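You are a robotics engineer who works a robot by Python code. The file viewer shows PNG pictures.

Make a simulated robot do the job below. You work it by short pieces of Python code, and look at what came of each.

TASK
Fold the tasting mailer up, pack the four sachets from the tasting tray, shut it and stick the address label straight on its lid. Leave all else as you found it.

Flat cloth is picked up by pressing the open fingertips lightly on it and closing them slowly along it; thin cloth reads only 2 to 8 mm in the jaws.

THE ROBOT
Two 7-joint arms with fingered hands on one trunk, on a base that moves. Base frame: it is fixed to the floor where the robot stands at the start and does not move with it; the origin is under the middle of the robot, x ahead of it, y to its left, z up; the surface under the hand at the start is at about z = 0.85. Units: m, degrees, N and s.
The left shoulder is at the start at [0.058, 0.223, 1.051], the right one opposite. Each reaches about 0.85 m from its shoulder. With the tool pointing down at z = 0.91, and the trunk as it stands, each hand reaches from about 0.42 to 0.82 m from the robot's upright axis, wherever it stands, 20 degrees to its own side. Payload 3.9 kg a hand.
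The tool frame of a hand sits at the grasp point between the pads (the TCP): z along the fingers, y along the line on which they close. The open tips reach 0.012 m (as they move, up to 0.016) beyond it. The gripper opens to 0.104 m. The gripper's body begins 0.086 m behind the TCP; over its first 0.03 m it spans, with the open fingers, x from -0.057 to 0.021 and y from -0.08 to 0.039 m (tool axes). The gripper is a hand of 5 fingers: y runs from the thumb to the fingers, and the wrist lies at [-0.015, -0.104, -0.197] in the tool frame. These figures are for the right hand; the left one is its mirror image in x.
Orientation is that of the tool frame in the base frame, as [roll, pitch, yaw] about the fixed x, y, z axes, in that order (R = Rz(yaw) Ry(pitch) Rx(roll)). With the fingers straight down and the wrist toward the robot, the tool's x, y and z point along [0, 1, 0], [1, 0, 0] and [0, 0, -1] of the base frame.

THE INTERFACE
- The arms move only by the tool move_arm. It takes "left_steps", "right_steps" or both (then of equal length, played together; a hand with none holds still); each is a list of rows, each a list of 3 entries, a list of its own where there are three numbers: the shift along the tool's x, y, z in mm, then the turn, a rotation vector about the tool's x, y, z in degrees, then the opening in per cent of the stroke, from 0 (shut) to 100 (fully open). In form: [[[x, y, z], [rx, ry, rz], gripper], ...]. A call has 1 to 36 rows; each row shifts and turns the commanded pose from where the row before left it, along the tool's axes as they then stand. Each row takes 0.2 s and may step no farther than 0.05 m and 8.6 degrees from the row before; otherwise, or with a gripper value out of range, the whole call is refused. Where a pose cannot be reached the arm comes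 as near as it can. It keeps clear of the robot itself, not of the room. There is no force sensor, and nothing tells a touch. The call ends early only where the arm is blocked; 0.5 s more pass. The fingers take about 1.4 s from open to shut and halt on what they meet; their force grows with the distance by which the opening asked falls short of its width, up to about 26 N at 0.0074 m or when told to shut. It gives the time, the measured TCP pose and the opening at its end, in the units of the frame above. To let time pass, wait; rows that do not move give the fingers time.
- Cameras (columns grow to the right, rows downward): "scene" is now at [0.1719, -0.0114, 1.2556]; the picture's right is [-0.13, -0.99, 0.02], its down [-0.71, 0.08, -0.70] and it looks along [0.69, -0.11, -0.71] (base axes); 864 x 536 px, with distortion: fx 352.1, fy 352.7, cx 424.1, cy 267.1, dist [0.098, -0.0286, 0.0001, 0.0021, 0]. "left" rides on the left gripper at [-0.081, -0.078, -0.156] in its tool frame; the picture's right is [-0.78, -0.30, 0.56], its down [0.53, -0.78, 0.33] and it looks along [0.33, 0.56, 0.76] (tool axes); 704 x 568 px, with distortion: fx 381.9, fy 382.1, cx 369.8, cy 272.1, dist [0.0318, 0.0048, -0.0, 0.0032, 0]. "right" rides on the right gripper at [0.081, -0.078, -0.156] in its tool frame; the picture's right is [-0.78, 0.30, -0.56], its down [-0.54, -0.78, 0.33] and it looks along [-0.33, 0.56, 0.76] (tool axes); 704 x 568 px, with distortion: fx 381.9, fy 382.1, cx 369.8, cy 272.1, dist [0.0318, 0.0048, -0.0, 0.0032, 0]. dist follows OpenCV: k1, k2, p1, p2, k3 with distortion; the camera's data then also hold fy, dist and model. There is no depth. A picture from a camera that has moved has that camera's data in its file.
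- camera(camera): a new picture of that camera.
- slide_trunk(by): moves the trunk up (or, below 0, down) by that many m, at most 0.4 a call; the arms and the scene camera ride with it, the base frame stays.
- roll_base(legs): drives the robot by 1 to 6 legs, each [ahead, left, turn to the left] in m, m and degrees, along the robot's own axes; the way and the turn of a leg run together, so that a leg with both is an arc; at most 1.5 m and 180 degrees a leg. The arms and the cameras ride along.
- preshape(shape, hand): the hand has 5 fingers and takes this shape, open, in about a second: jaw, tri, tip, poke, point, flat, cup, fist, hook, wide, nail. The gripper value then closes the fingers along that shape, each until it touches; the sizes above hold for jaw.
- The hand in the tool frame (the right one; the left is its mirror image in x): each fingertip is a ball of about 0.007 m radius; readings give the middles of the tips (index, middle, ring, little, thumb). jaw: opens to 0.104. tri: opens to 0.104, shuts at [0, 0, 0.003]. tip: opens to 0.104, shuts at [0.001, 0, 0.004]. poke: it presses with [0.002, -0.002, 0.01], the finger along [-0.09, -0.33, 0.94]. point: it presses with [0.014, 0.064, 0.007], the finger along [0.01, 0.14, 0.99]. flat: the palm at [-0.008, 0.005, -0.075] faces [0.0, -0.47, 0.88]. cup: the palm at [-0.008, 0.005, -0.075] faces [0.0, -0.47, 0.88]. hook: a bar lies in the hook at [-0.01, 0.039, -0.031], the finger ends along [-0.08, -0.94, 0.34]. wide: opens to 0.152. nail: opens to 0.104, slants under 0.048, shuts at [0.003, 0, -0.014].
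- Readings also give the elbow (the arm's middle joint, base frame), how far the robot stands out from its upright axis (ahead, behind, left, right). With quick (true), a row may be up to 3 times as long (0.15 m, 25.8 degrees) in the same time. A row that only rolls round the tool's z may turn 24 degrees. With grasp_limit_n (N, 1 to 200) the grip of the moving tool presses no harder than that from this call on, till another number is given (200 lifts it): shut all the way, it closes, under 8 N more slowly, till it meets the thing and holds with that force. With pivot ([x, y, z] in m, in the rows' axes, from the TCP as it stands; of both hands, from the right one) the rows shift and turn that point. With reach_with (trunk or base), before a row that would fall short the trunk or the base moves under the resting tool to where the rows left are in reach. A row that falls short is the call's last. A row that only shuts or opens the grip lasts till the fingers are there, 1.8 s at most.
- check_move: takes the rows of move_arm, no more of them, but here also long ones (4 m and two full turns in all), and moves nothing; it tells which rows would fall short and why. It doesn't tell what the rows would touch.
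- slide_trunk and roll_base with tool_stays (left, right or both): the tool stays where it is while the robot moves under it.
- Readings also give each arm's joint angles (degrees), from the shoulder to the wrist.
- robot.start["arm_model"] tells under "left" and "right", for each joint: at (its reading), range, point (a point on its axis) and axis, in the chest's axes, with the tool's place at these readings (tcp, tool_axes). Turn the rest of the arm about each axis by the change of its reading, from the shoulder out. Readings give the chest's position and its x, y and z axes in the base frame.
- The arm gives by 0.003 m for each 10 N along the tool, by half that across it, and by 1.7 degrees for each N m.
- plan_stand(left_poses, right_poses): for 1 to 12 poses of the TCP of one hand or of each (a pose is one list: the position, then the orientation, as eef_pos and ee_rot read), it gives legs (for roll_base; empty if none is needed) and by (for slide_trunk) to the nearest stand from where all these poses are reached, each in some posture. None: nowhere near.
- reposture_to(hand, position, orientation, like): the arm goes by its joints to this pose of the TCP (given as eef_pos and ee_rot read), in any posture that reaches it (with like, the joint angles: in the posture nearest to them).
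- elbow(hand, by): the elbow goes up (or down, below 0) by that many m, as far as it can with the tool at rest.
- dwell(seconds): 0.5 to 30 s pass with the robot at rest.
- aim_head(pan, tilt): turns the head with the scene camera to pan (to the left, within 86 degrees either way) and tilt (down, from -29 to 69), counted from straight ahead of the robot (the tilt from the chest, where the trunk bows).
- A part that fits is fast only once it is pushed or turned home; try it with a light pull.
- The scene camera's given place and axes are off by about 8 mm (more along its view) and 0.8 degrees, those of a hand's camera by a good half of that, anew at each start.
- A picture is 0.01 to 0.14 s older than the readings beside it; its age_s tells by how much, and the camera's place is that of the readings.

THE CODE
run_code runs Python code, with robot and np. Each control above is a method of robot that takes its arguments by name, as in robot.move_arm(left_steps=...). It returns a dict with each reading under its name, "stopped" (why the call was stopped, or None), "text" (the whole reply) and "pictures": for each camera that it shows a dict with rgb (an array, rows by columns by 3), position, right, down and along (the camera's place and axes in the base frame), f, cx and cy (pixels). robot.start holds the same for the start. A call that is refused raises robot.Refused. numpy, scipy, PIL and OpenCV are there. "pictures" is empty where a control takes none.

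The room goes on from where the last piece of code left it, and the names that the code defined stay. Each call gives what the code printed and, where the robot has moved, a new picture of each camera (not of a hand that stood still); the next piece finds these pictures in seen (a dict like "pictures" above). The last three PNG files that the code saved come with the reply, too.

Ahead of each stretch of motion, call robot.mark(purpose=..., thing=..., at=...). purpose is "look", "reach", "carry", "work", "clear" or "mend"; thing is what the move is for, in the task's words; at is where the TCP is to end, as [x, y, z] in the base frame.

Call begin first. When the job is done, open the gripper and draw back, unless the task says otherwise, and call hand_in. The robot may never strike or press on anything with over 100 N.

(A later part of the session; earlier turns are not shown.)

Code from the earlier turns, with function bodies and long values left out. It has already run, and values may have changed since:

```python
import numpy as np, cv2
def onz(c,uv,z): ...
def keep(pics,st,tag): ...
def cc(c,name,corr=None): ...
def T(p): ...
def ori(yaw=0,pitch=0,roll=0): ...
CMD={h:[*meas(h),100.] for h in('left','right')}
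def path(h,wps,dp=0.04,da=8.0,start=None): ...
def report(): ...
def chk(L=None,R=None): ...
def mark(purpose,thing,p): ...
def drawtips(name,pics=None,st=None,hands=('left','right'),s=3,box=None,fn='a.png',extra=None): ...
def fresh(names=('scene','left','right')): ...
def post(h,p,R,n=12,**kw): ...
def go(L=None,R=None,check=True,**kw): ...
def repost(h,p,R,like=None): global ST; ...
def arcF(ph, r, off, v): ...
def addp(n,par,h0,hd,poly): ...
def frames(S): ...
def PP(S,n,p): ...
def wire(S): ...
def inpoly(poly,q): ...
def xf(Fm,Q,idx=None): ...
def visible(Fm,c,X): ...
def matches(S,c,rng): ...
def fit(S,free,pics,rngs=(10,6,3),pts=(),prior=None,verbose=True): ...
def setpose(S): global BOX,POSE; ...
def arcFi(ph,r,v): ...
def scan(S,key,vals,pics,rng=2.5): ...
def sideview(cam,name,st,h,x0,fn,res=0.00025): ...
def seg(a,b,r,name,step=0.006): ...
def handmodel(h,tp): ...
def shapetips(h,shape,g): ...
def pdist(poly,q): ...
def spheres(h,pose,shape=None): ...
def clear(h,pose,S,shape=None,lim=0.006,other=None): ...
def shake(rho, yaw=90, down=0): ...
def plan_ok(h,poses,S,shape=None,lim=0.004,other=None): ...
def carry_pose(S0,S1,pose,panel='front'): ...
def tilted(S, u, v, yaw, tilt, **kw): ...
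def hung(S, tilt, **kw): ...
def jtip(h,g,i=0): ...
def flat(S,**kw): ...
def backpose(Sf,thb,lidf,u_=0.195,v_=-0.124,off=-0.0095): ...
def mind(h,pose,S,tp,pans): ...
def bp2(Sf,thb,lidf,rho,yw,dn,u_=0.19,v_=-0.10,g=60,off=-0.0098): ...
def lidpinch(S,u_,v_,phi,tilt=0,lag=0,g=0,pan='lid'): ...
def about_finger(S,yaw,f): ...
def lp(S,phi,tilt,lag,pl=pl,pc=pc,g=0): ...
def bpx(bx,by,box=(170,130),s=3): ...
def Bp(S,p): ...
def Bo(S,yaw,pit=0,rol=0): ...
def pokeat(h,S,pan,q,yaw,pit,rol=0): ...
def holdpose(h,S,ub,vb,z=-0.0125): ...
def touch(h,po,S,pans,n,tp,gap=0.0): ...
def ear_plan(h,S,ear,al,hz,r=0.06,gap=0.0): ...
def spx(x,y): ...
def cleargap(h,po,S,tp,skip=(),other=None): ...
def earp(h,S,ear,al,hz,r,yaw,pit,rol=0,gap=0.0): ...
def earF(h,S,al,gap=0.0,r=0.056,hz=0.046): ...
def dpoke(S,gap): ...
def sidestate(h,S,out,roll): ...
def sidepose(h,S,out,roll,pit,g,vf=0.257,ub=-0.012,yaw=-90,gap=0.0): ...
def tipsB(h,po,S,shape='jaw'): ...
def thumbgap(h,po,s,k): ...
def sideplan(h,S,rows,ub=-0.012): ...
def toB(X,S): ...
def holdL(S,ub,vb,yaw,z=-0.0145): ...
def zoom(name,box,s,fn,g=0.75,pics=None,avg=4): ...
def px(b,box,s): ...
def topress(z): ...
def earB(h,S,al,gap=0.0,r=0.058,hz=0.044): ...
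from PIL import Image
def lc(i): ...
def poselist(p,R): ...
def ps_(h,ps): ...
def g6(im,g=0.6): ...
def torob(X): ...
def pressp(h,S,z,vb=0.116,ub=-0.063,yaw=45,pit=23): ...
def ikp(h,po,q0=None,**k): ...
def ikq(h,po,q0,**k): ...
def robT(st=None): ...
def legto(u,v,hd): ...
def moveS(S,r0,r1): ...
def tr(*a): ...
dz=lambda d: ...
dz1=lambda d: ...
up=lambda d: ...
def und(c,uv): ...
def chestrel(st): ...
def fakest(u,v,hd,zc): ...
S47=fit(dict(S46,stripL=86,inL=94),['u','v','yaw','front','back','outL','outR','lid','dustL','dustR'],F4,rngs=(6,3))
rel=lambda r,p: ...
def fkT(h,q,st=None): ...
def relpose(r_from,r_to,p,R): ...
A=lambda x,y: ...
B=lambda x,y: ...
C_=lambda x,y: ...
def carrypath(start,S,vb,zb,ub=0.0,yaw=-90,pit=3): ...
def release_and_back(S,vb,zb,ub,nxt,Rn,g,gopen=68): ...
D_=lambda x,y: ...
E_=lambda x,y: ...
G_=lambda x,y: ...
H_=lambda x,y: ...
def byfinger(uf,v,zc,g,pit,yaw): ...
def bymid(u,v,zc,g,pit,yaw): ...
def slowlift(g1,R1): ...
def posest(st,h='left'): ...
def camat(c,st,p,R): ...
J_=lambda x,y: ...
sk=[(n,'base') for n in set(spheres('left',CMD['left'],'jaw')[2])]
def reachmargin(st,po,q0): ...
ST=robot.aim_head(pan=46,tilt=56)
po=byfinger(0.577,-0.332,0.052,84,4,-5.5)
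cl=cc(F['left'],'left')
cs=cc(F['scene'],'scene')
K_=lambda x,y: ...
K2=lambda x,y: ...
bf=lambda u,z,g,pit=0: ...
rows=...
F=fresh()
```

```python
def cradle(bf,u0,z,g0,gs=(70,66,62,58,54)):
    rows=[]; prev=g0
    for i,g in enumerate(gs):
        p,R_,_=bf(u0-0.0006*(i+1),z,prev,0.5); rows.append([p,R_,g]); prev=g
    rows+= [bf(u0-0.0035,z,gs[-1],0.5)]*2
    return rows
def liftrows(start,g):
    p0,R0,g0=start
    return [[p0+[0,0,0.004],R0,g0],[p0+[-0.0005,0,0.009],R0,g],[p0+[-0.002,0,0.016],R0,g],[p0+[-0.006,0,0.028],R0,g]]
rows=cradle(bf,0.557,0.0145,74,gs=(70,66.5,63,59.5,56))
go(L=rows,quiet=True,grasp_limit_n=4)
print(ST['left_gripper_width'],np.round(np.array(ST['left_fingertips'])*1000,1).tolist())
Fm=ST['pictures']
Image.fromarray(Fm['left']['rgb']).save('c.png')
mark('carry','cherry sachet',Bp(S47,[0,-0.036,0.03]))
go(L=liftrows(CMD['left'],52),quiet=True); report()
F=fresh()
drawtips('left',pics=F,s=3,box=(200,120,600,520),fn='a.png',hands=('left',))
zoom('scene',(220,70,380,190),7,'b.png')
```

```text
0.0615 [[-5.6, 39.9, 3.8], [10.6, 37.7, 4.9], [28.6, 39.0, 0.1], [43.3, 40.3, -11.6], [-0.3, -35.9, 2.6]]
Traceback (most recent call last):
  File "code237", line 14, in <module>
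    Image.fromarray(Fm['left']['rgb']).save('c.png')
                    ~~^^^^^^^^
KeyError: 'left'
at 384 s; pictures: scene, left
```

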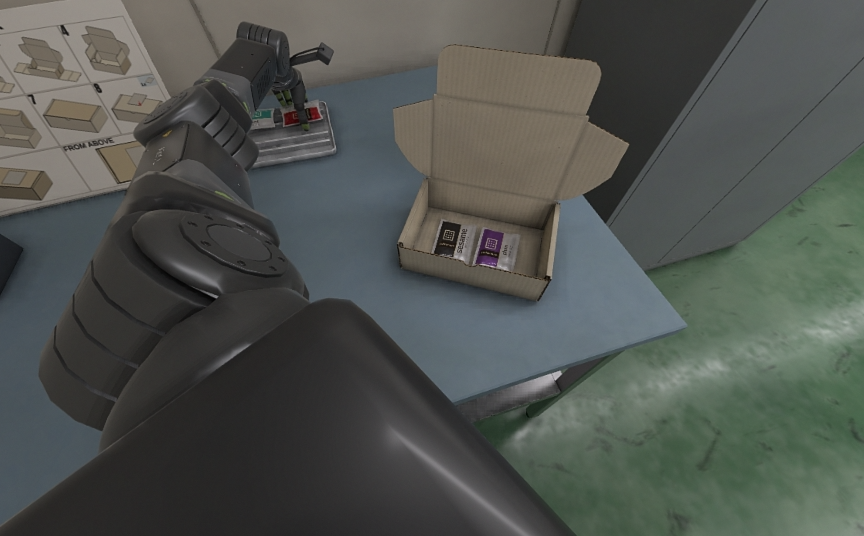

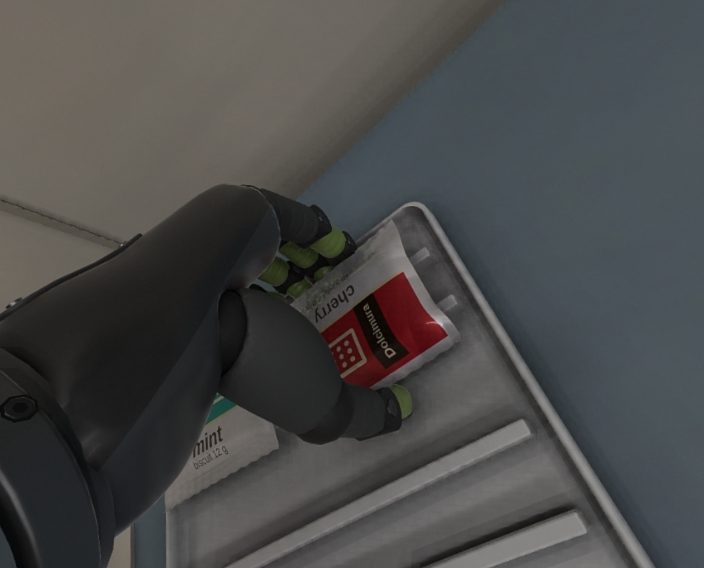

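```python
mark('carry','cherry sachet',Bp(S47,[0,-0.036,0.03]))
go(L=liftrows(CMD['left'],52),quiet=True); report()
F=fresh()
drawtips('left',pics=F,s=3,box=(200,120,600,520),fn='a.png',hands=('left',))
drawtips('scene',pics=F,s=4,box=(380,30,660,310),fn='b.png',hands=(),extra=wire(S47))
```

```text
left jaw p [ 0.5111 -0.3309  0.0462] err mm [-0.2  0.8  0.3] rot [-0.  -0.   0.1] w 0.0568 elbow [ 0.12 -0.2   0.27] q [31.3, 71.7, -19.6, 41.7, 55.3, -51.3, 25.9]
   tips tool [[-6.3, 37.9, 4.4], [11.4, 37.8, 3.2], [28.6, 39.0, 0.1], [43.3, 40.3, -11.6], [0.4, -33.8, 3.3]]
   tips bench [[548.4, -340.2, 42.1], [549.7, -322.5, 43.3], [552.2, -305.5, 46.4], [554.6, -290.9, 58.2], [477.4, -327.8, 42.6]]
right poke p [-0.4549 -0.8492  0.2008] err mm [ 2.3  0.2 -0.1] rot [-0.1  0.   0. ] w 0.0 elbow [-0.86 -0.64  0.33] q [30.3, 84.3, -27.3, 120.5, 102.8, -39.0, -19.4]
   tips tool [[2.0, 1.0, 3.2], [-8.8, -3.2, -47.3], [-25.0, -6.8, -54.5], [-37.4, -9.3, -62.3], [6.0, -3.6, -42.2]]
   tips bench [[-452.3, -848.0, 198.1], [-475.9, -851.0, 244.2], [-486.7, -864.4, 249.8], [-495.5, -874.4, 256.4], [-469.7, -837.5, 239.2]]
at 385 s; pictures: scene, left, a.png, b.png
```

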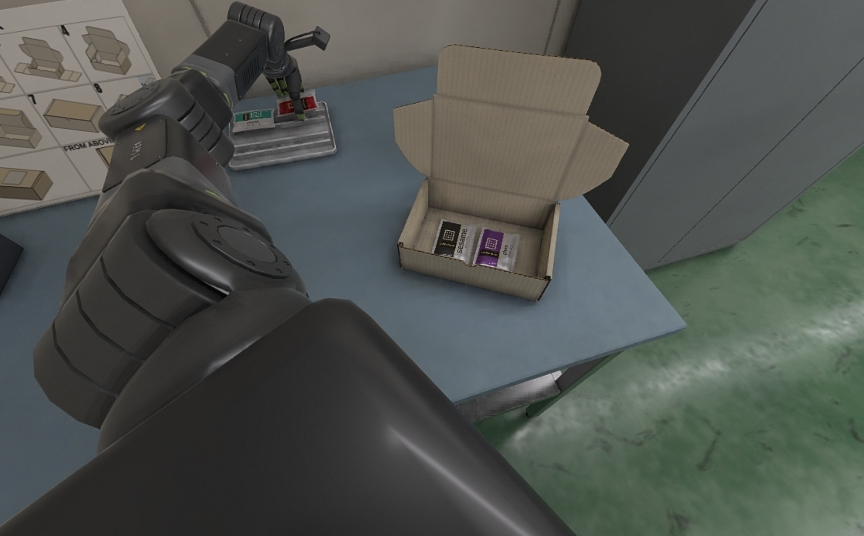

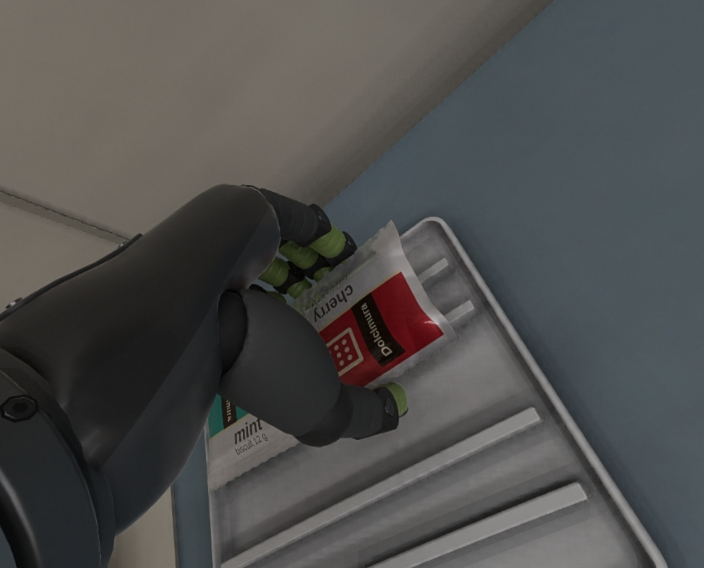

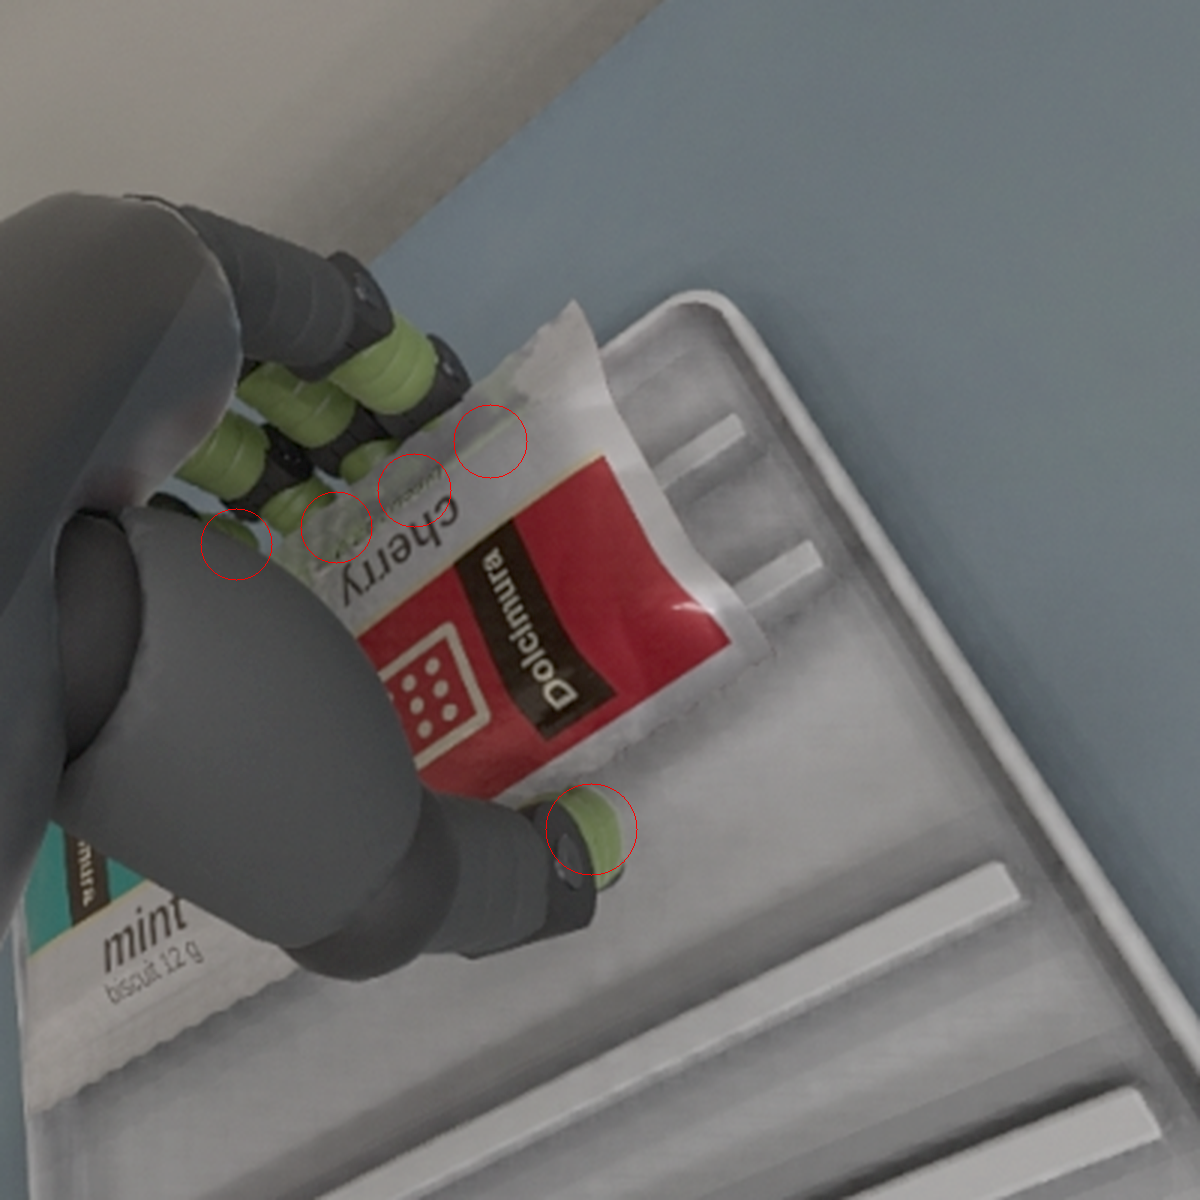

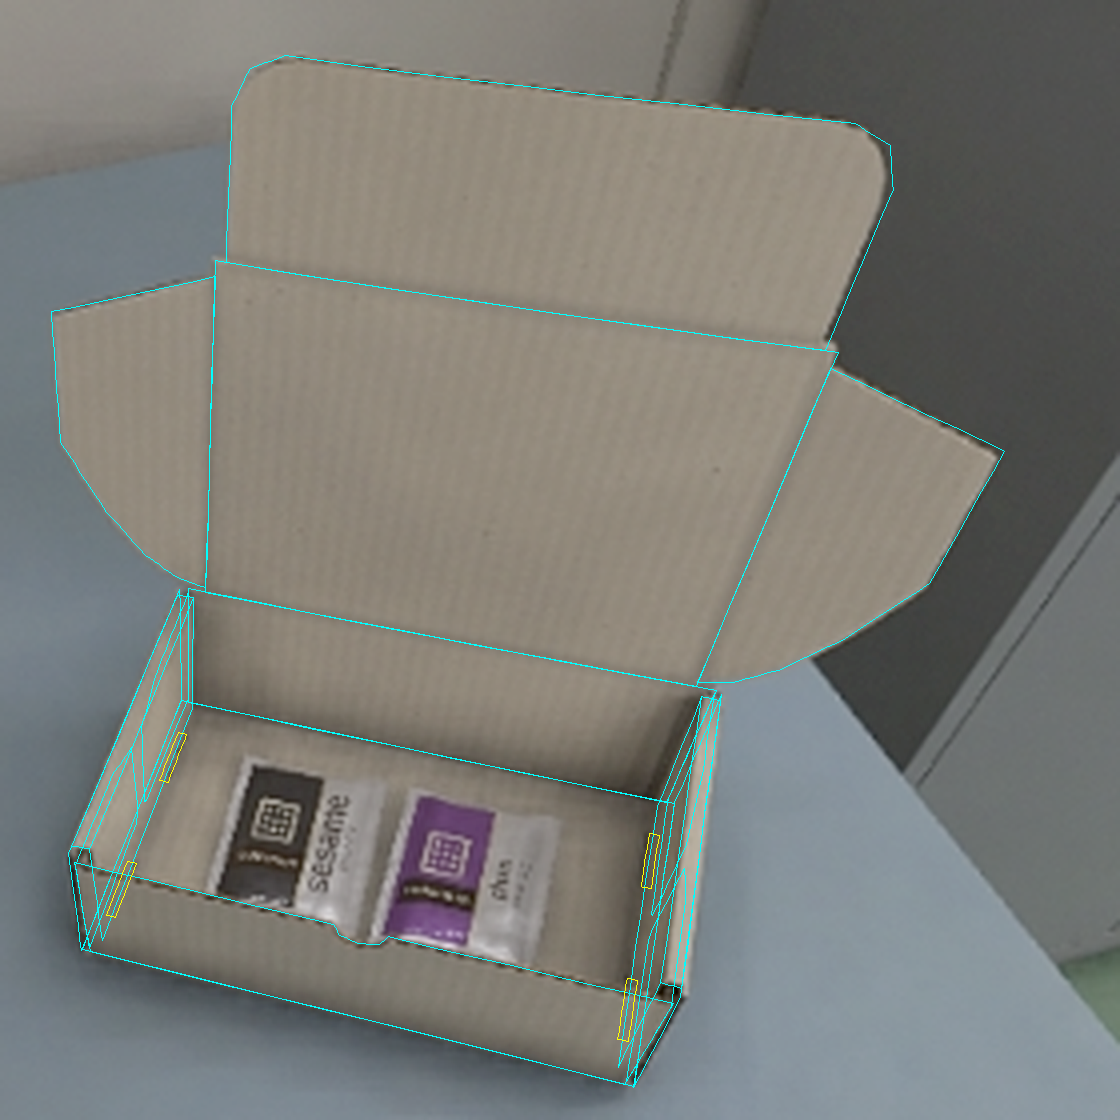

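```python
def tobox(S,vb,zb,g,first):
    wp=first+[(np.array([0.16,-0.365,0.135]),ori(-72,8),g),(Bp(S,[-0.012,0.118,0.125]),Bo(S,-78,5),g)]
    if vb<0.02: wp+=[(Bp(S,[-0.004,0.04,0.112]),Bo(S,-88,3),g),(Bp(S,[0,vb+0.012,0.08]),Bo(S,-90,2),g)]
    else: wp+=[(Bp(S,[0,vb+0.008,0.105]),Bo(S,-90,3),g)]
    wp+=[(Bp(S,[0,vb,zb+0.028]),Bo(S,-90,1),g),(Bp(S,[0,vb,zb+0.008]),Bo(S,-90,1),g),(Bp(S,[0,vb,zb]),Bo(S,-90,1),g)]
    return path('left',wp,dp=0.045)
rows=tobox(S47,-0.032,0.0215,52,[(np.array([0.48,-0.328,0.072]),ori(-9,4),52),(np.array([0.31,-0.315,0.12]),ori(-36,8),52)])
print(len(rows),[cleargap('left',r,S47,'jaw',skip=sk) for r in rows])
chk(L=rows)
```

```text
23 [(159, 'camera|dustL'), (128, 'camera|dustL'), (116, 'camera|dustL'), (124, 'camera|dustL'), (149, 'camera|dustL'), (148, 'palm|dustL'), (118, 'index1|dustL'), (91, 'index1|dustL'), (74, 'index1|dustL'), (70, 'middle1|dustL'), (54, 'ring1|dustL'), (42, 'little2|dustL'), (35, 'little2|dustL'), (37, 'little2|dustL'), (39, 'middle3|stripL'), (40, 'thumb3|stripL'), (25, 'thumb3|stripL'), (34, 'palm|lid'), (27, 'wrist|tuck'), (20, 'wrist|tuck'), (19, 'wrist|tuck'), (17, 'wrist|lid'), (17, 'wrist|lid')]
every row is in reach
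left fingertips at the last pose, as now bent (base frame): [[0.312, -0.586, 0.868], [0.322, -0.599, 0.869], [0.33, -0.614, 0.872], [0.338, -0.627, 0.884], [0.375, -0.551, 0.868]]
at 385 s; pictures: scene
```

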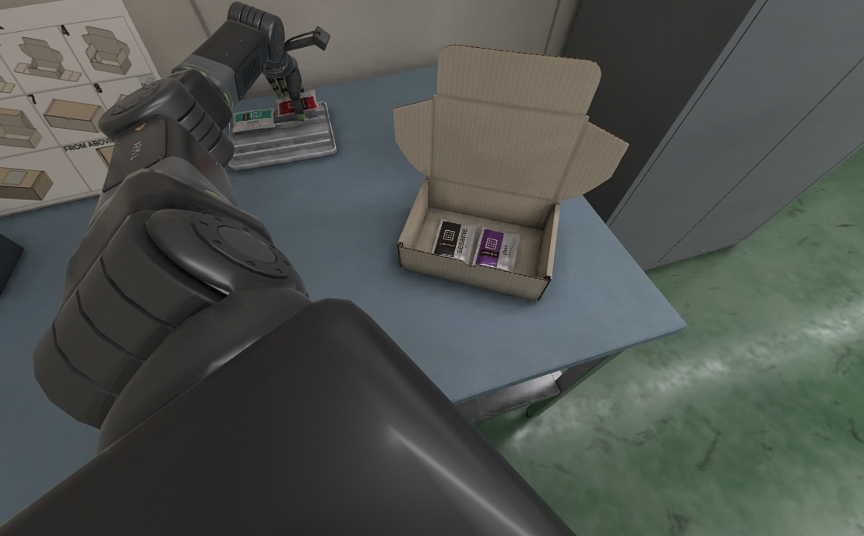

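```python
go(L=rows,quiet=True); report()
F=fresh()
drawtips('scene',pics=F,s=4,box=(380,120,660,310),fn='b.png',hands=('left',))
```

```text
left jaw p [ 0.0135 -0.6017  0.0234] err mm [-0.8  3.   1.9] rot [ 0.  -0.   0.2] w 0.056 elbow [ 0.11 -0.35  0.47] q [-56.4, 133.4, 11.4, 109.2, 21.7, 12.2, 63.0]
   tips tool [[-6.6, 36.7, 3.9], [10.8, 35.3, 4.2], [27.5, 37.6, -0.3], [43.3, 40.3, -11.6], [-0.9, -33.2, 2.7]]
   tips bench [[-13.0, -628.1, 20.1], [2.1, -636.9, 19.8], [14.5, -648.3, 24.4], [26.0, -659.4, 35.7], [31.8, -574.1, 20.1]]
right poke p [-0.4573 -0.8511  0.2005] err mm [-0.1 -1.7 -0.4] rot [ 0.  -0.   0.1] w 0.0 elbow [-0.86 -0.63  0.33] q [30.0, 84.2, -27.6, 120.4, 102.6, -38.6, -19.7]
   tips tool [[2.0, 1.0, 3.2], [-8.8, -3.2, -47.3], [-25.0, -6.8, -54.5], [-37.4, -9.3, -62.3], [6.0, -3.6, -42.2]]
   tips bench [[-454.7, -849.9, 197.8], [-478.2, -852.9, 243.9], [-489.0, -866.2, 249.6], [-497.8, -876.2, 256.1], [-472.0, -839.4, 238.9]]
at 390 s; pictures: scene, left, b.png
```

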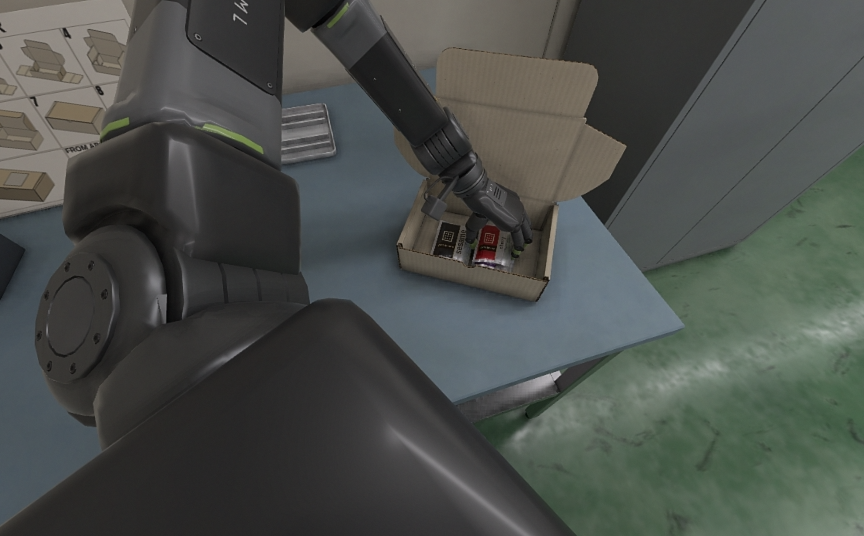

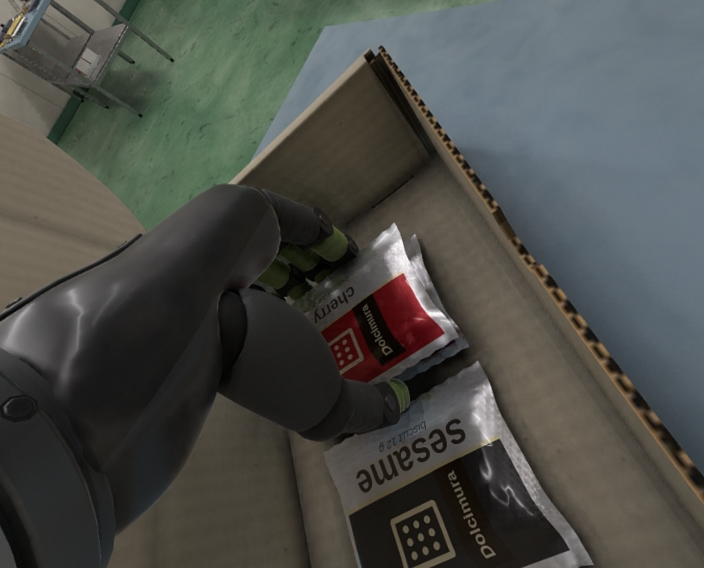

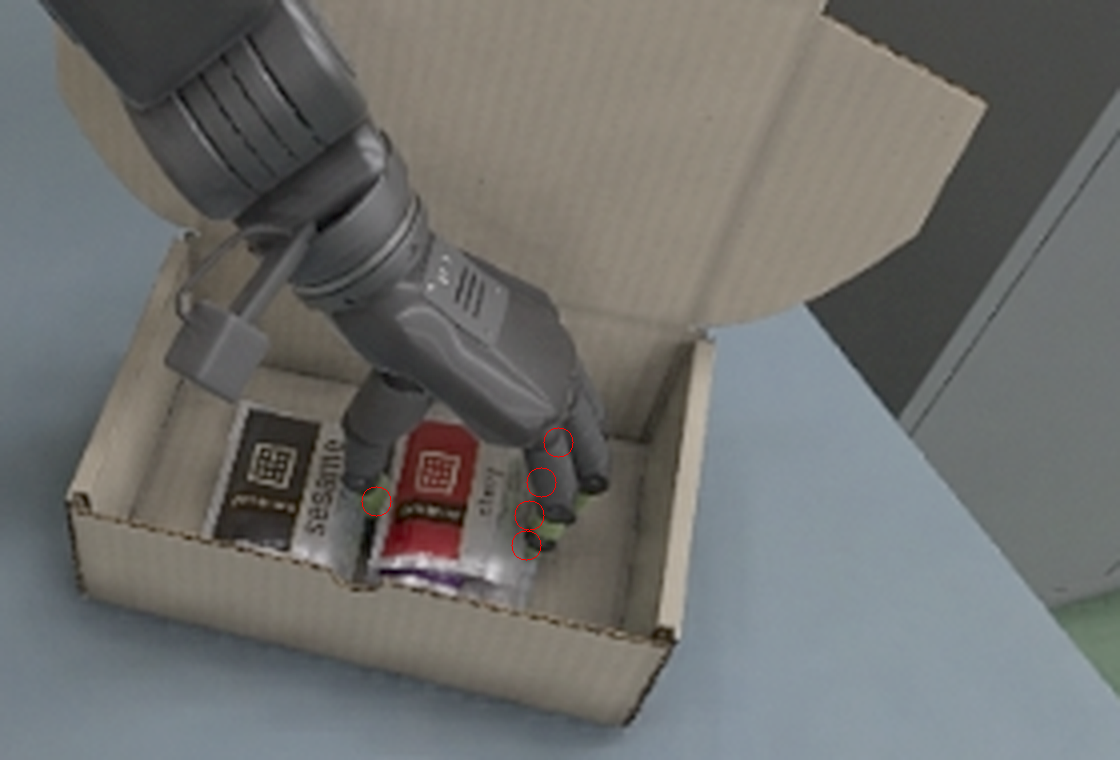

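```python
Rp_=Bo(S47,-90,1)
a=[[Bp(S47,[0,-0.036,0.0215]),Rp_,74],[Bp(S47,[0,-0.037,0.0215]),Rp_,74]]
b=path('left',[(Bp(S47,[0,-0.038,0.031]),Rp_,74),(Bp(S47,[0,-0.036,0.055]),Rp_,74)],start=a[-1],dp=0.045)
mark('clear','cherry sachet',b[-1][0])
go(L=a+b,quiet=True)
F1=fresh(); Image.fromarray(F1['left']['rgb']).save('c.png')
bf=lambda u,z,g,pit=0:byfinger(u,-0.224,z,g,pit,-4.0)
c=path('left',[(Bp(S47,[-0.002,-0.015,0.088]),Bo(S47,-90,2),76),(Bp(S47,[-0.006,0.04,0.115]),Bo(S47,-88,3),78),(Bp(S47,[-0.014,0.122,0.125]),Bo(S47,-78,5),78),(np.array([0.16,-0.36,0.135]),ori(-72,8),78),(np.array([0.32,-0.265,0.12]),ori(-32,8),78),(np.array([0.47,-0.226,0.085]),ori(-8,6),78),bf(0.579,0.050,78,5)],dp=0.045)
print(len(c),[cleargap('left',r,S47,'jaw',skip=sk)[0] for r in c])
mark('reach','mint sachet',bf(0.559,0.0145,56)[0])
go(L=c,quiet=True); report()
F=fresh(); keep(F,ST,'over_mint')
drawtips('left',pics=F,s=3,box=(200,120,600,520),fn='a.png',hands=('left',))
zoom('scene',(380,160,580,310),6,'b.png')
```

```text
22 [23, 29, 33, 27, 42, 39, 36, 33, 39, 51, 67, 82, 111, 149, 188, 185, 178, 180, 192, 213, 232, 256]
left jaw p [ 0.5305 -0.2217  0.0466] err mm [-0.8  1.5 -2.9] rot [ 0.  -0.2  0.1] w 0.0814 elbow [ 0.12 -0.16  0.32] q [33.0, 84.6, -56.5, 35.9, 98.0, -30.7, 13.7]
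   tips tool [[-6.1, 47.1, 4.1], [11.0, 47.8, 3.7], [28.3, 48.2, 0.1], [43.0, 48.0, -15.1], [0.5, -47.9, 2.7]]
   tips bench [[577.2, -231.2, 46.6], [579.1, -214.1, 47.0], [580.4, -196.9, 50.6], [579.9, -182.1, 65.7], [483.2, -217.9, 39.7]]
right poke p [-0.455  -0.8488  0.2031] err mm [2.2 0.6 2.2] rot [0. 0. 0.] w 0.0 elbow [-0.87 -0.63  0.33] q [30.3, 84.4, -27.3, 120.5, 102.8, -38.9, -19.5]
   tips tool [[2.0, 1.0, 3.2], [-8.8, -3.2, -47.3], [-25.0, -6.8, -54.5], [-37.4, -9.3, -62.3], [6.0, -3.6, -42.2]]
   tips bench [[-452.4, -847.6, 200.4], [-475.8, -850.6, 246.5], [-486.7, -864.0, 252.2], [-495.4, -874.0, 258.7], [-469.7, -837.1, 241.5]]
at 398 s; pictures: scene, left, c.png, a.png, b.png
```

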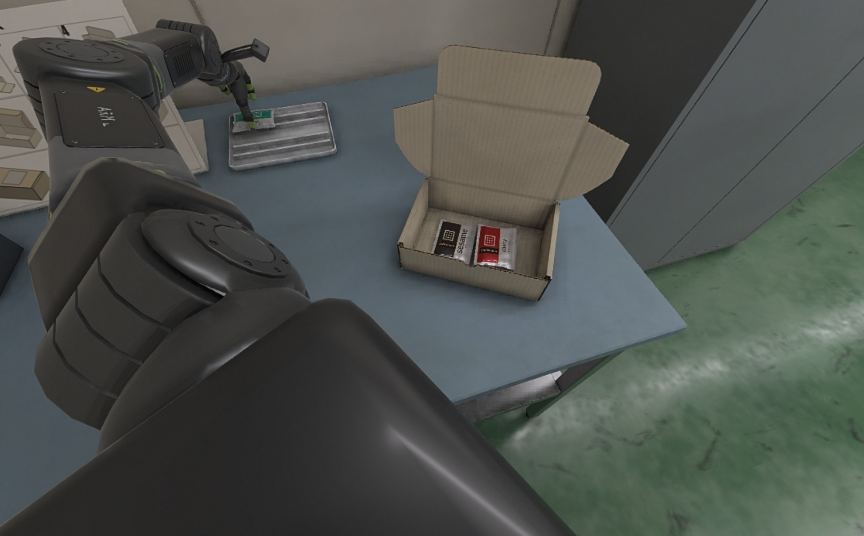

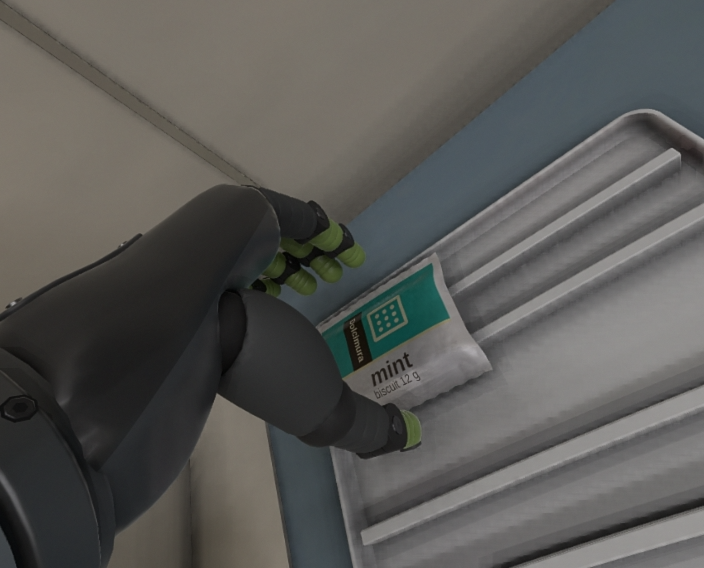

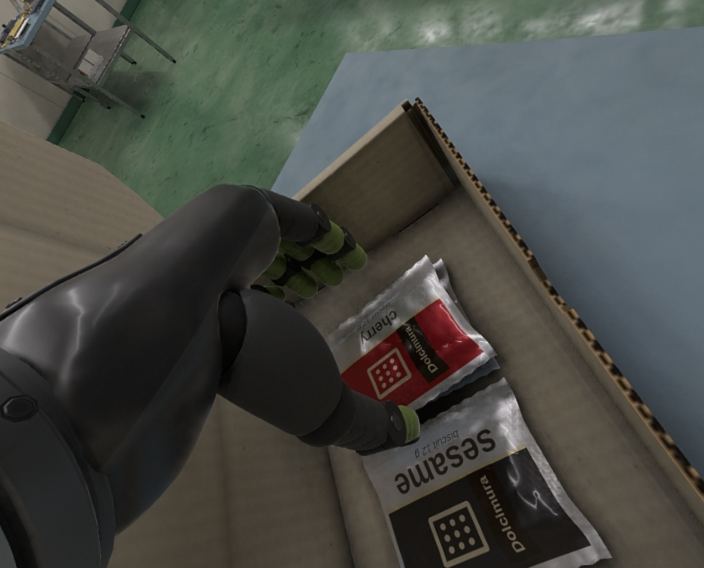

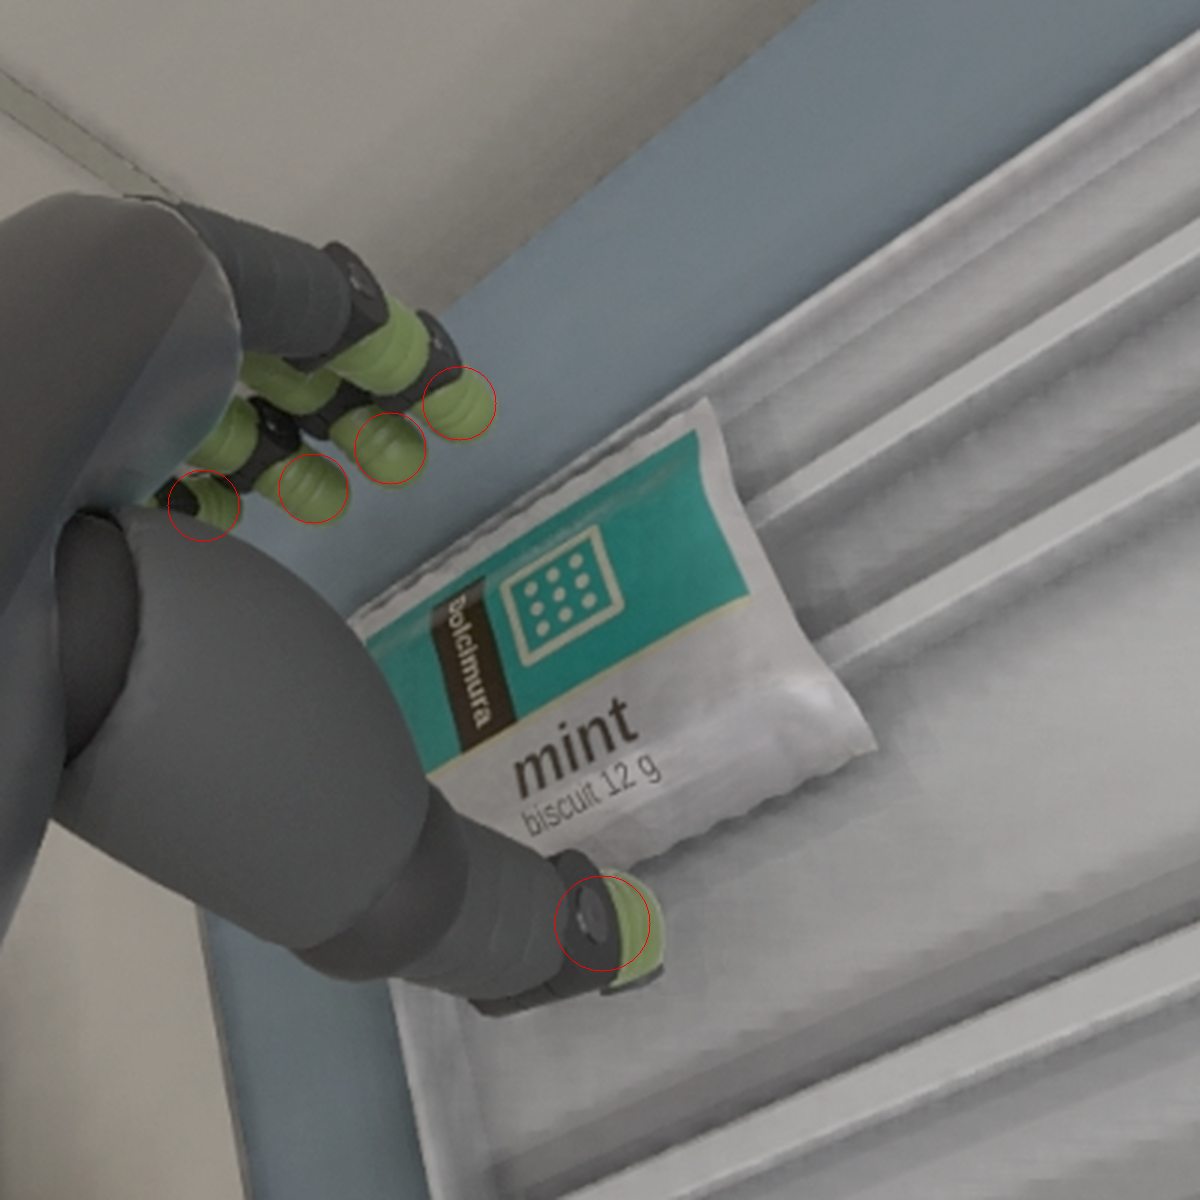

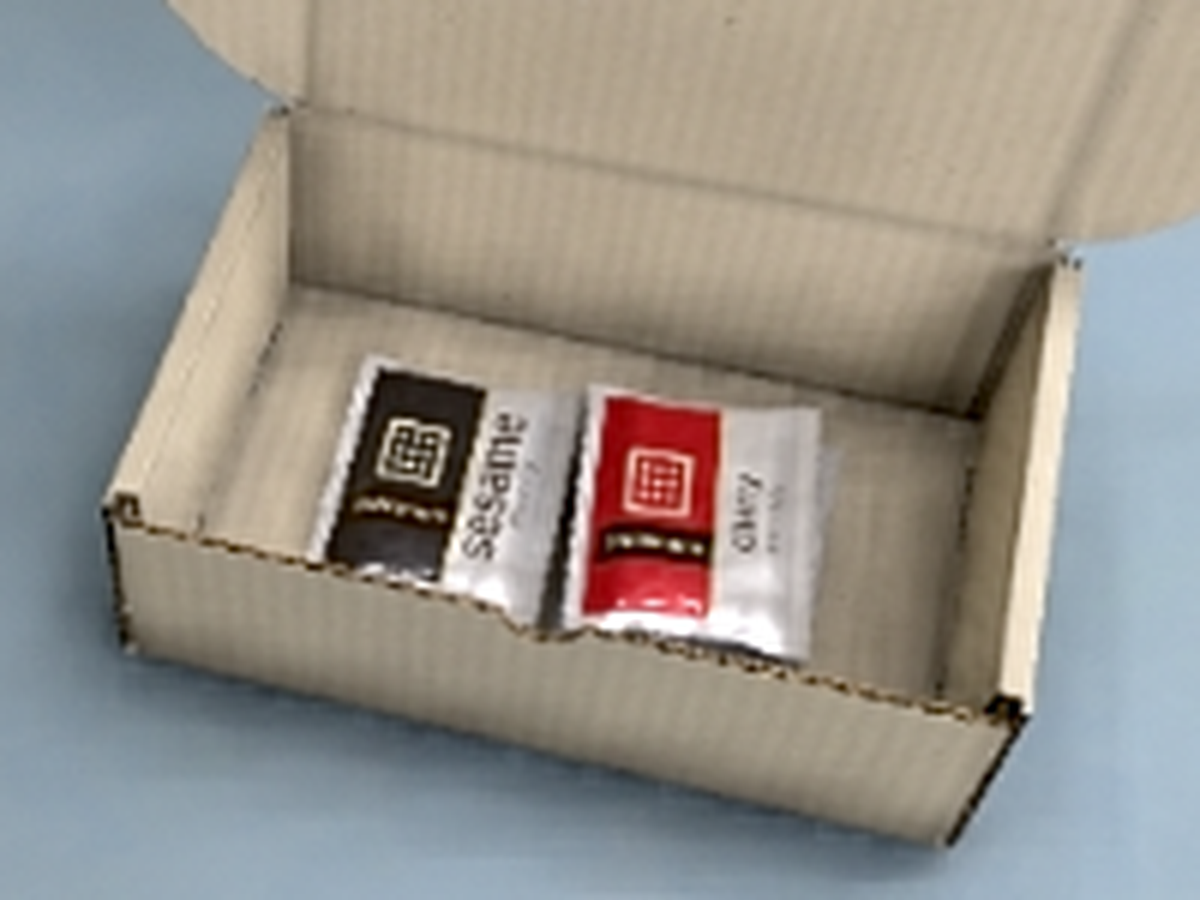

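```python
cl=cc(F['left'],'left')
K_=lambda x,y:(200+x/3-0.5,120+y/3-0.5)
for z0 in (0,-0.002):
  for n,uv,z in [('FR',(708,397),.0215),('far mid',(520,517),.0215),('far L',(358,620),.0215),('NR',(878,748),.0215),('near mid',(650,858),.0215),
   ('r4',(780,497),.0155),('r3',(860,630),.0155),('r2',(880,1085),.0155),('farrim',(760,335),.0155)]:
    print(n,np.round(T(onz(cl,K_(*uv),0.85+z+z0)),4))
  print('r4 end',np.round(T(onz(cl,(676,151),0.85+0.0155+z0)),4))
print(ST['chest position'])
```

```text
FR [[ 0.5628 -0.2676  0.0215]]
far mid [[ 0.5668 -0.2231  0.0215]]
far L [[ 0.5708 -0.1792  0.0215]]
NR [[ 0.491  -0.2616  0.0215]]
near mid [[ 0.4946 -0.2209  0.0215]]
r4 [[ 0.5398 -0.2682  0.0155]]
r3 [[ 0.5107 -0.2677  0.0155]]
r2 [[ 0.4543 -0.2369  0.0155]]
farrim [[ 0.5721 -0.2814  0.0155]]
r4 end [[ 0.5339 -0.3766  0.0155]]
FR [[ 0.5644 -0.2673  0.0195]]
far mid [[ 0.5684 -0.2222  0.0195]]
far L [[ 0.5725 -0.1778  0.0195]]
NR [[ 0.4917 -0.2612  0.0195]]
near mid [[ 0.4954 -0.22    0.0195]]
r4 [[ 0.541  -0.2679  0.0135]]
r3 [[ 0.5117 -0.2674  0.0135]]
r2 [[ 0.4546 -0.2363  0.0135]]
farrim [[ 0.5737 -0.2812  0.0135]]
r4 end [[ 0.5351 -0.3775  0.0135]]
[0.0539, -0.1654, 1.2081]
at 398 s; pictures: none, as the robot has not moved
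```

```python
rows=[bf(0.5795,0.039,78,4),bf(0.5795,0.0295,78,3),bf(0.579,0.0267,78,2.5),bf(0.573,0.0267,78,1),bf(0.5665,0.0267,78,0),bf(0.5605,0.0267,78,0),bf(0.5605,0.0267,78,0),bf(0.562,0.0215,74,0),bf(0.5625,0.0152,74,0.5)]
go(L=rows,quiet=True); report()
F=fresh()
drawtips('left',pics=F,s=3,box=(200,120,600,520),fn='a.png',hands=('left',))
```

```text
left jaw p [ 0.5197 -0.2232  0.0178] err mm [ 2.8  0.1 -0.6] rot [ 0.1 -0.1  0.2] w 0.0784 elbow [ 0.13 -0.18  0.3 ] q [33.6, 80.1, -54.3, 30.0, 99.3, -35.1, 8.2]
   tips tool [[-6.5, 46.3, 4.0], [11.3, 45.6, 4.2], [28.4, 45.7, 0.4], [41.9, 47.2, -14.5], [0.3, -47.4, 3.6]]
   tips bench [[565.5, -233.1, 14.1], [566.1, -215.3, 13.9], [567.4, -198.2, 17.7], [569.8, -184.8, 32.6], [472.5, -219.5, 13.9]]
right poke p [-0.4548 -0.8489  0.203 ] err mm [2.4 0.6 2.1] rot [ 0.  -0.1 -0. ] w 0.0 elbow [-0.87 -0.63  0.33] q [30.3, 84.4, -27.3, 120.5, 102.7, -38.9, -19.4]
   tips tool [[2.0, 1.0, 3.2], [-8.8, -3.2, -47.3], [-25.0, -6.8, -54.5], [-37.4, -9.3, -62.3], [6.0, -3.6, -42.2]]
   tips bench [[-452.3, -847.7, 200.3], [-475.7, -850.6, 246.4], [-486.5, -864.0, 252.1], [-495.3, -874.0, 258.7], [-469.5, -837.1, 241.4]]
at 401 s; pictures: scene, left, a.png
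```

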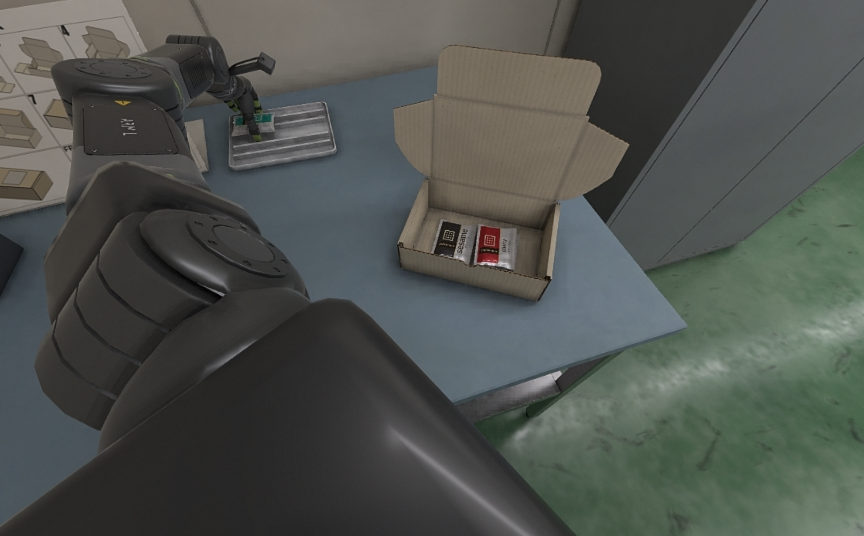

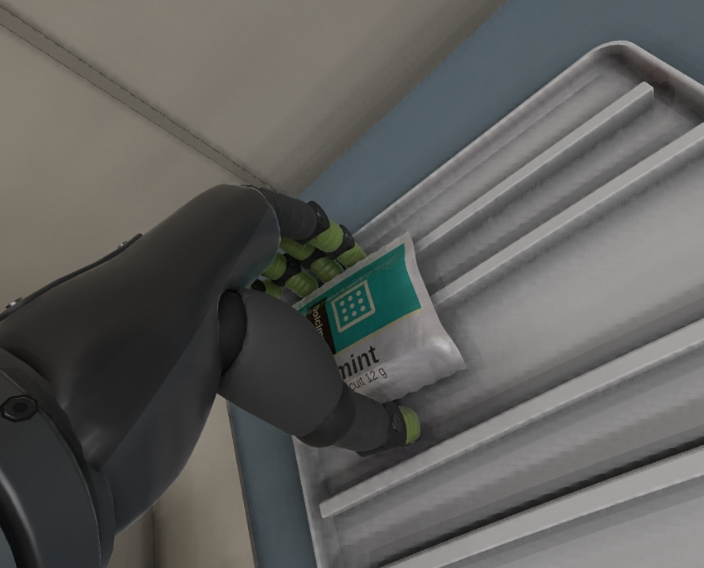

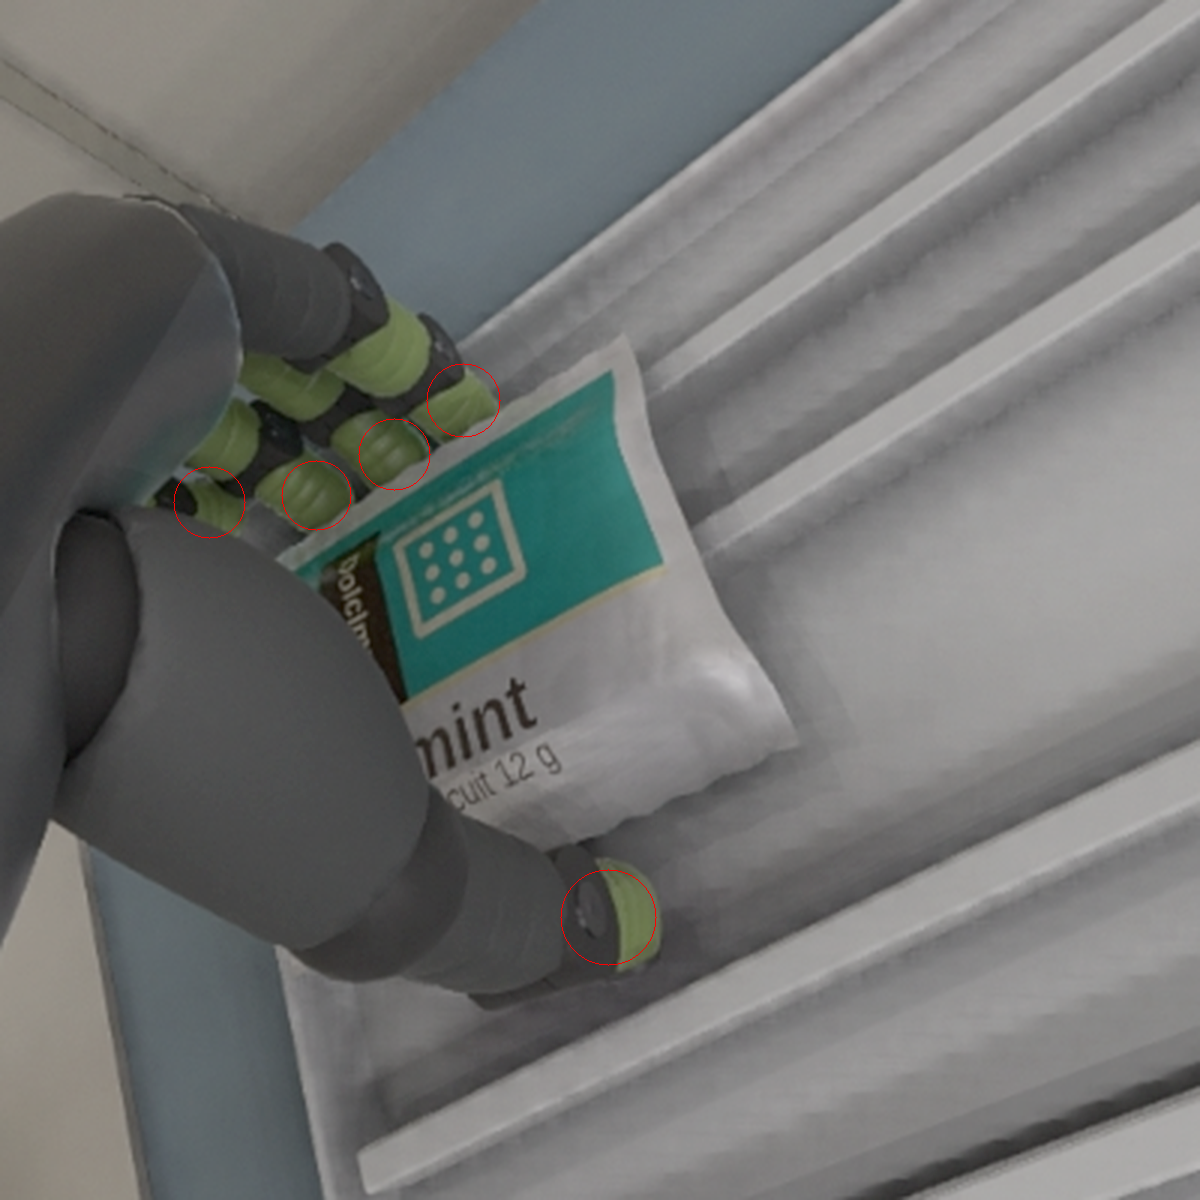

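```python
go(L=cradle(bf,0.562,0.015,74,gs=(70,66.5,63,59.5,56)),quiet=True,grasp_limit_n=4)
print(ST['left_gripper_width'],np.round(np.array(ST['left_fingertips'])*1000,1).tolist())
if 0.056<ST['left_gripper_width']<0.066:
    mark('carry','mint sachet',Bp(S47,[0,0.047,0.022]))
    go(L=liftrows(CMD['left'],52),quiet=True)
report()
F=fresh()
drawtips('left',pics=F,s=3,box=(200,120,600,520),fn='a.png',hands=('left',))
```

```text
0.0594 [[-5.5, 35.4, 3.7], [11.8, 35.9, 4.0], [27.1, 36.4, -0.7], [42.3, 33.8, -11.9], [0.0, -40.0, 2.1]]
left jaw p [ 0.5163 -0.2237  0.0456] err mm [ 0.   0.3 -0.8] rot [ 0.1 -0.   0.2] w 0.0557 elbow [ 0.12 -0.16  0.32] q [33.6, 84.6, -54.5, 36.1, 97.1, -36.8, 12.9]
   tips tool [[-6.2, 34.1, 4.3], [10.9, 34.0, 3.6], [27.9, 35.1, 0.0], [41.7, 30.7, -12.3], [0.9, -37.8, 3.2]]
   tips bench [[549.9, -232.3, 41.5], [551.0, -215.3, 42.2], [553.3, -198.4, 45.8], [549.8, -184.3, 58.1], [478.7, -220.0, 42.1]]
right poke p [-0.4552 -0.8488  0.203 ] err mm [2.  0.6 2.1] rot [ 0.  -0.1 -0. ] w 0.0 elbow [-0.87 -0.63  0.33] q [30.3, 84.4, -27.4, 120.5, 102.7, -38.9, -19.5]
   tips tool [[2.0, 1.0, 3.2], [-8.8, -3.2, -47.3], [-25.0, -6.8, -54.5], [-37.4, -9.3, -62.3], [6.0, -3.6, -42.2]]
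   tips bench [[-452.6, -847.6, 200.3], [-476.0, -850.5, 246.4], [-486.8, -863.9, 252.1], [-495.6, -873.9, 258.7], [-469.9, -837.0, 241.4]]
at 404 s; pictures: scene, left, a.png
```

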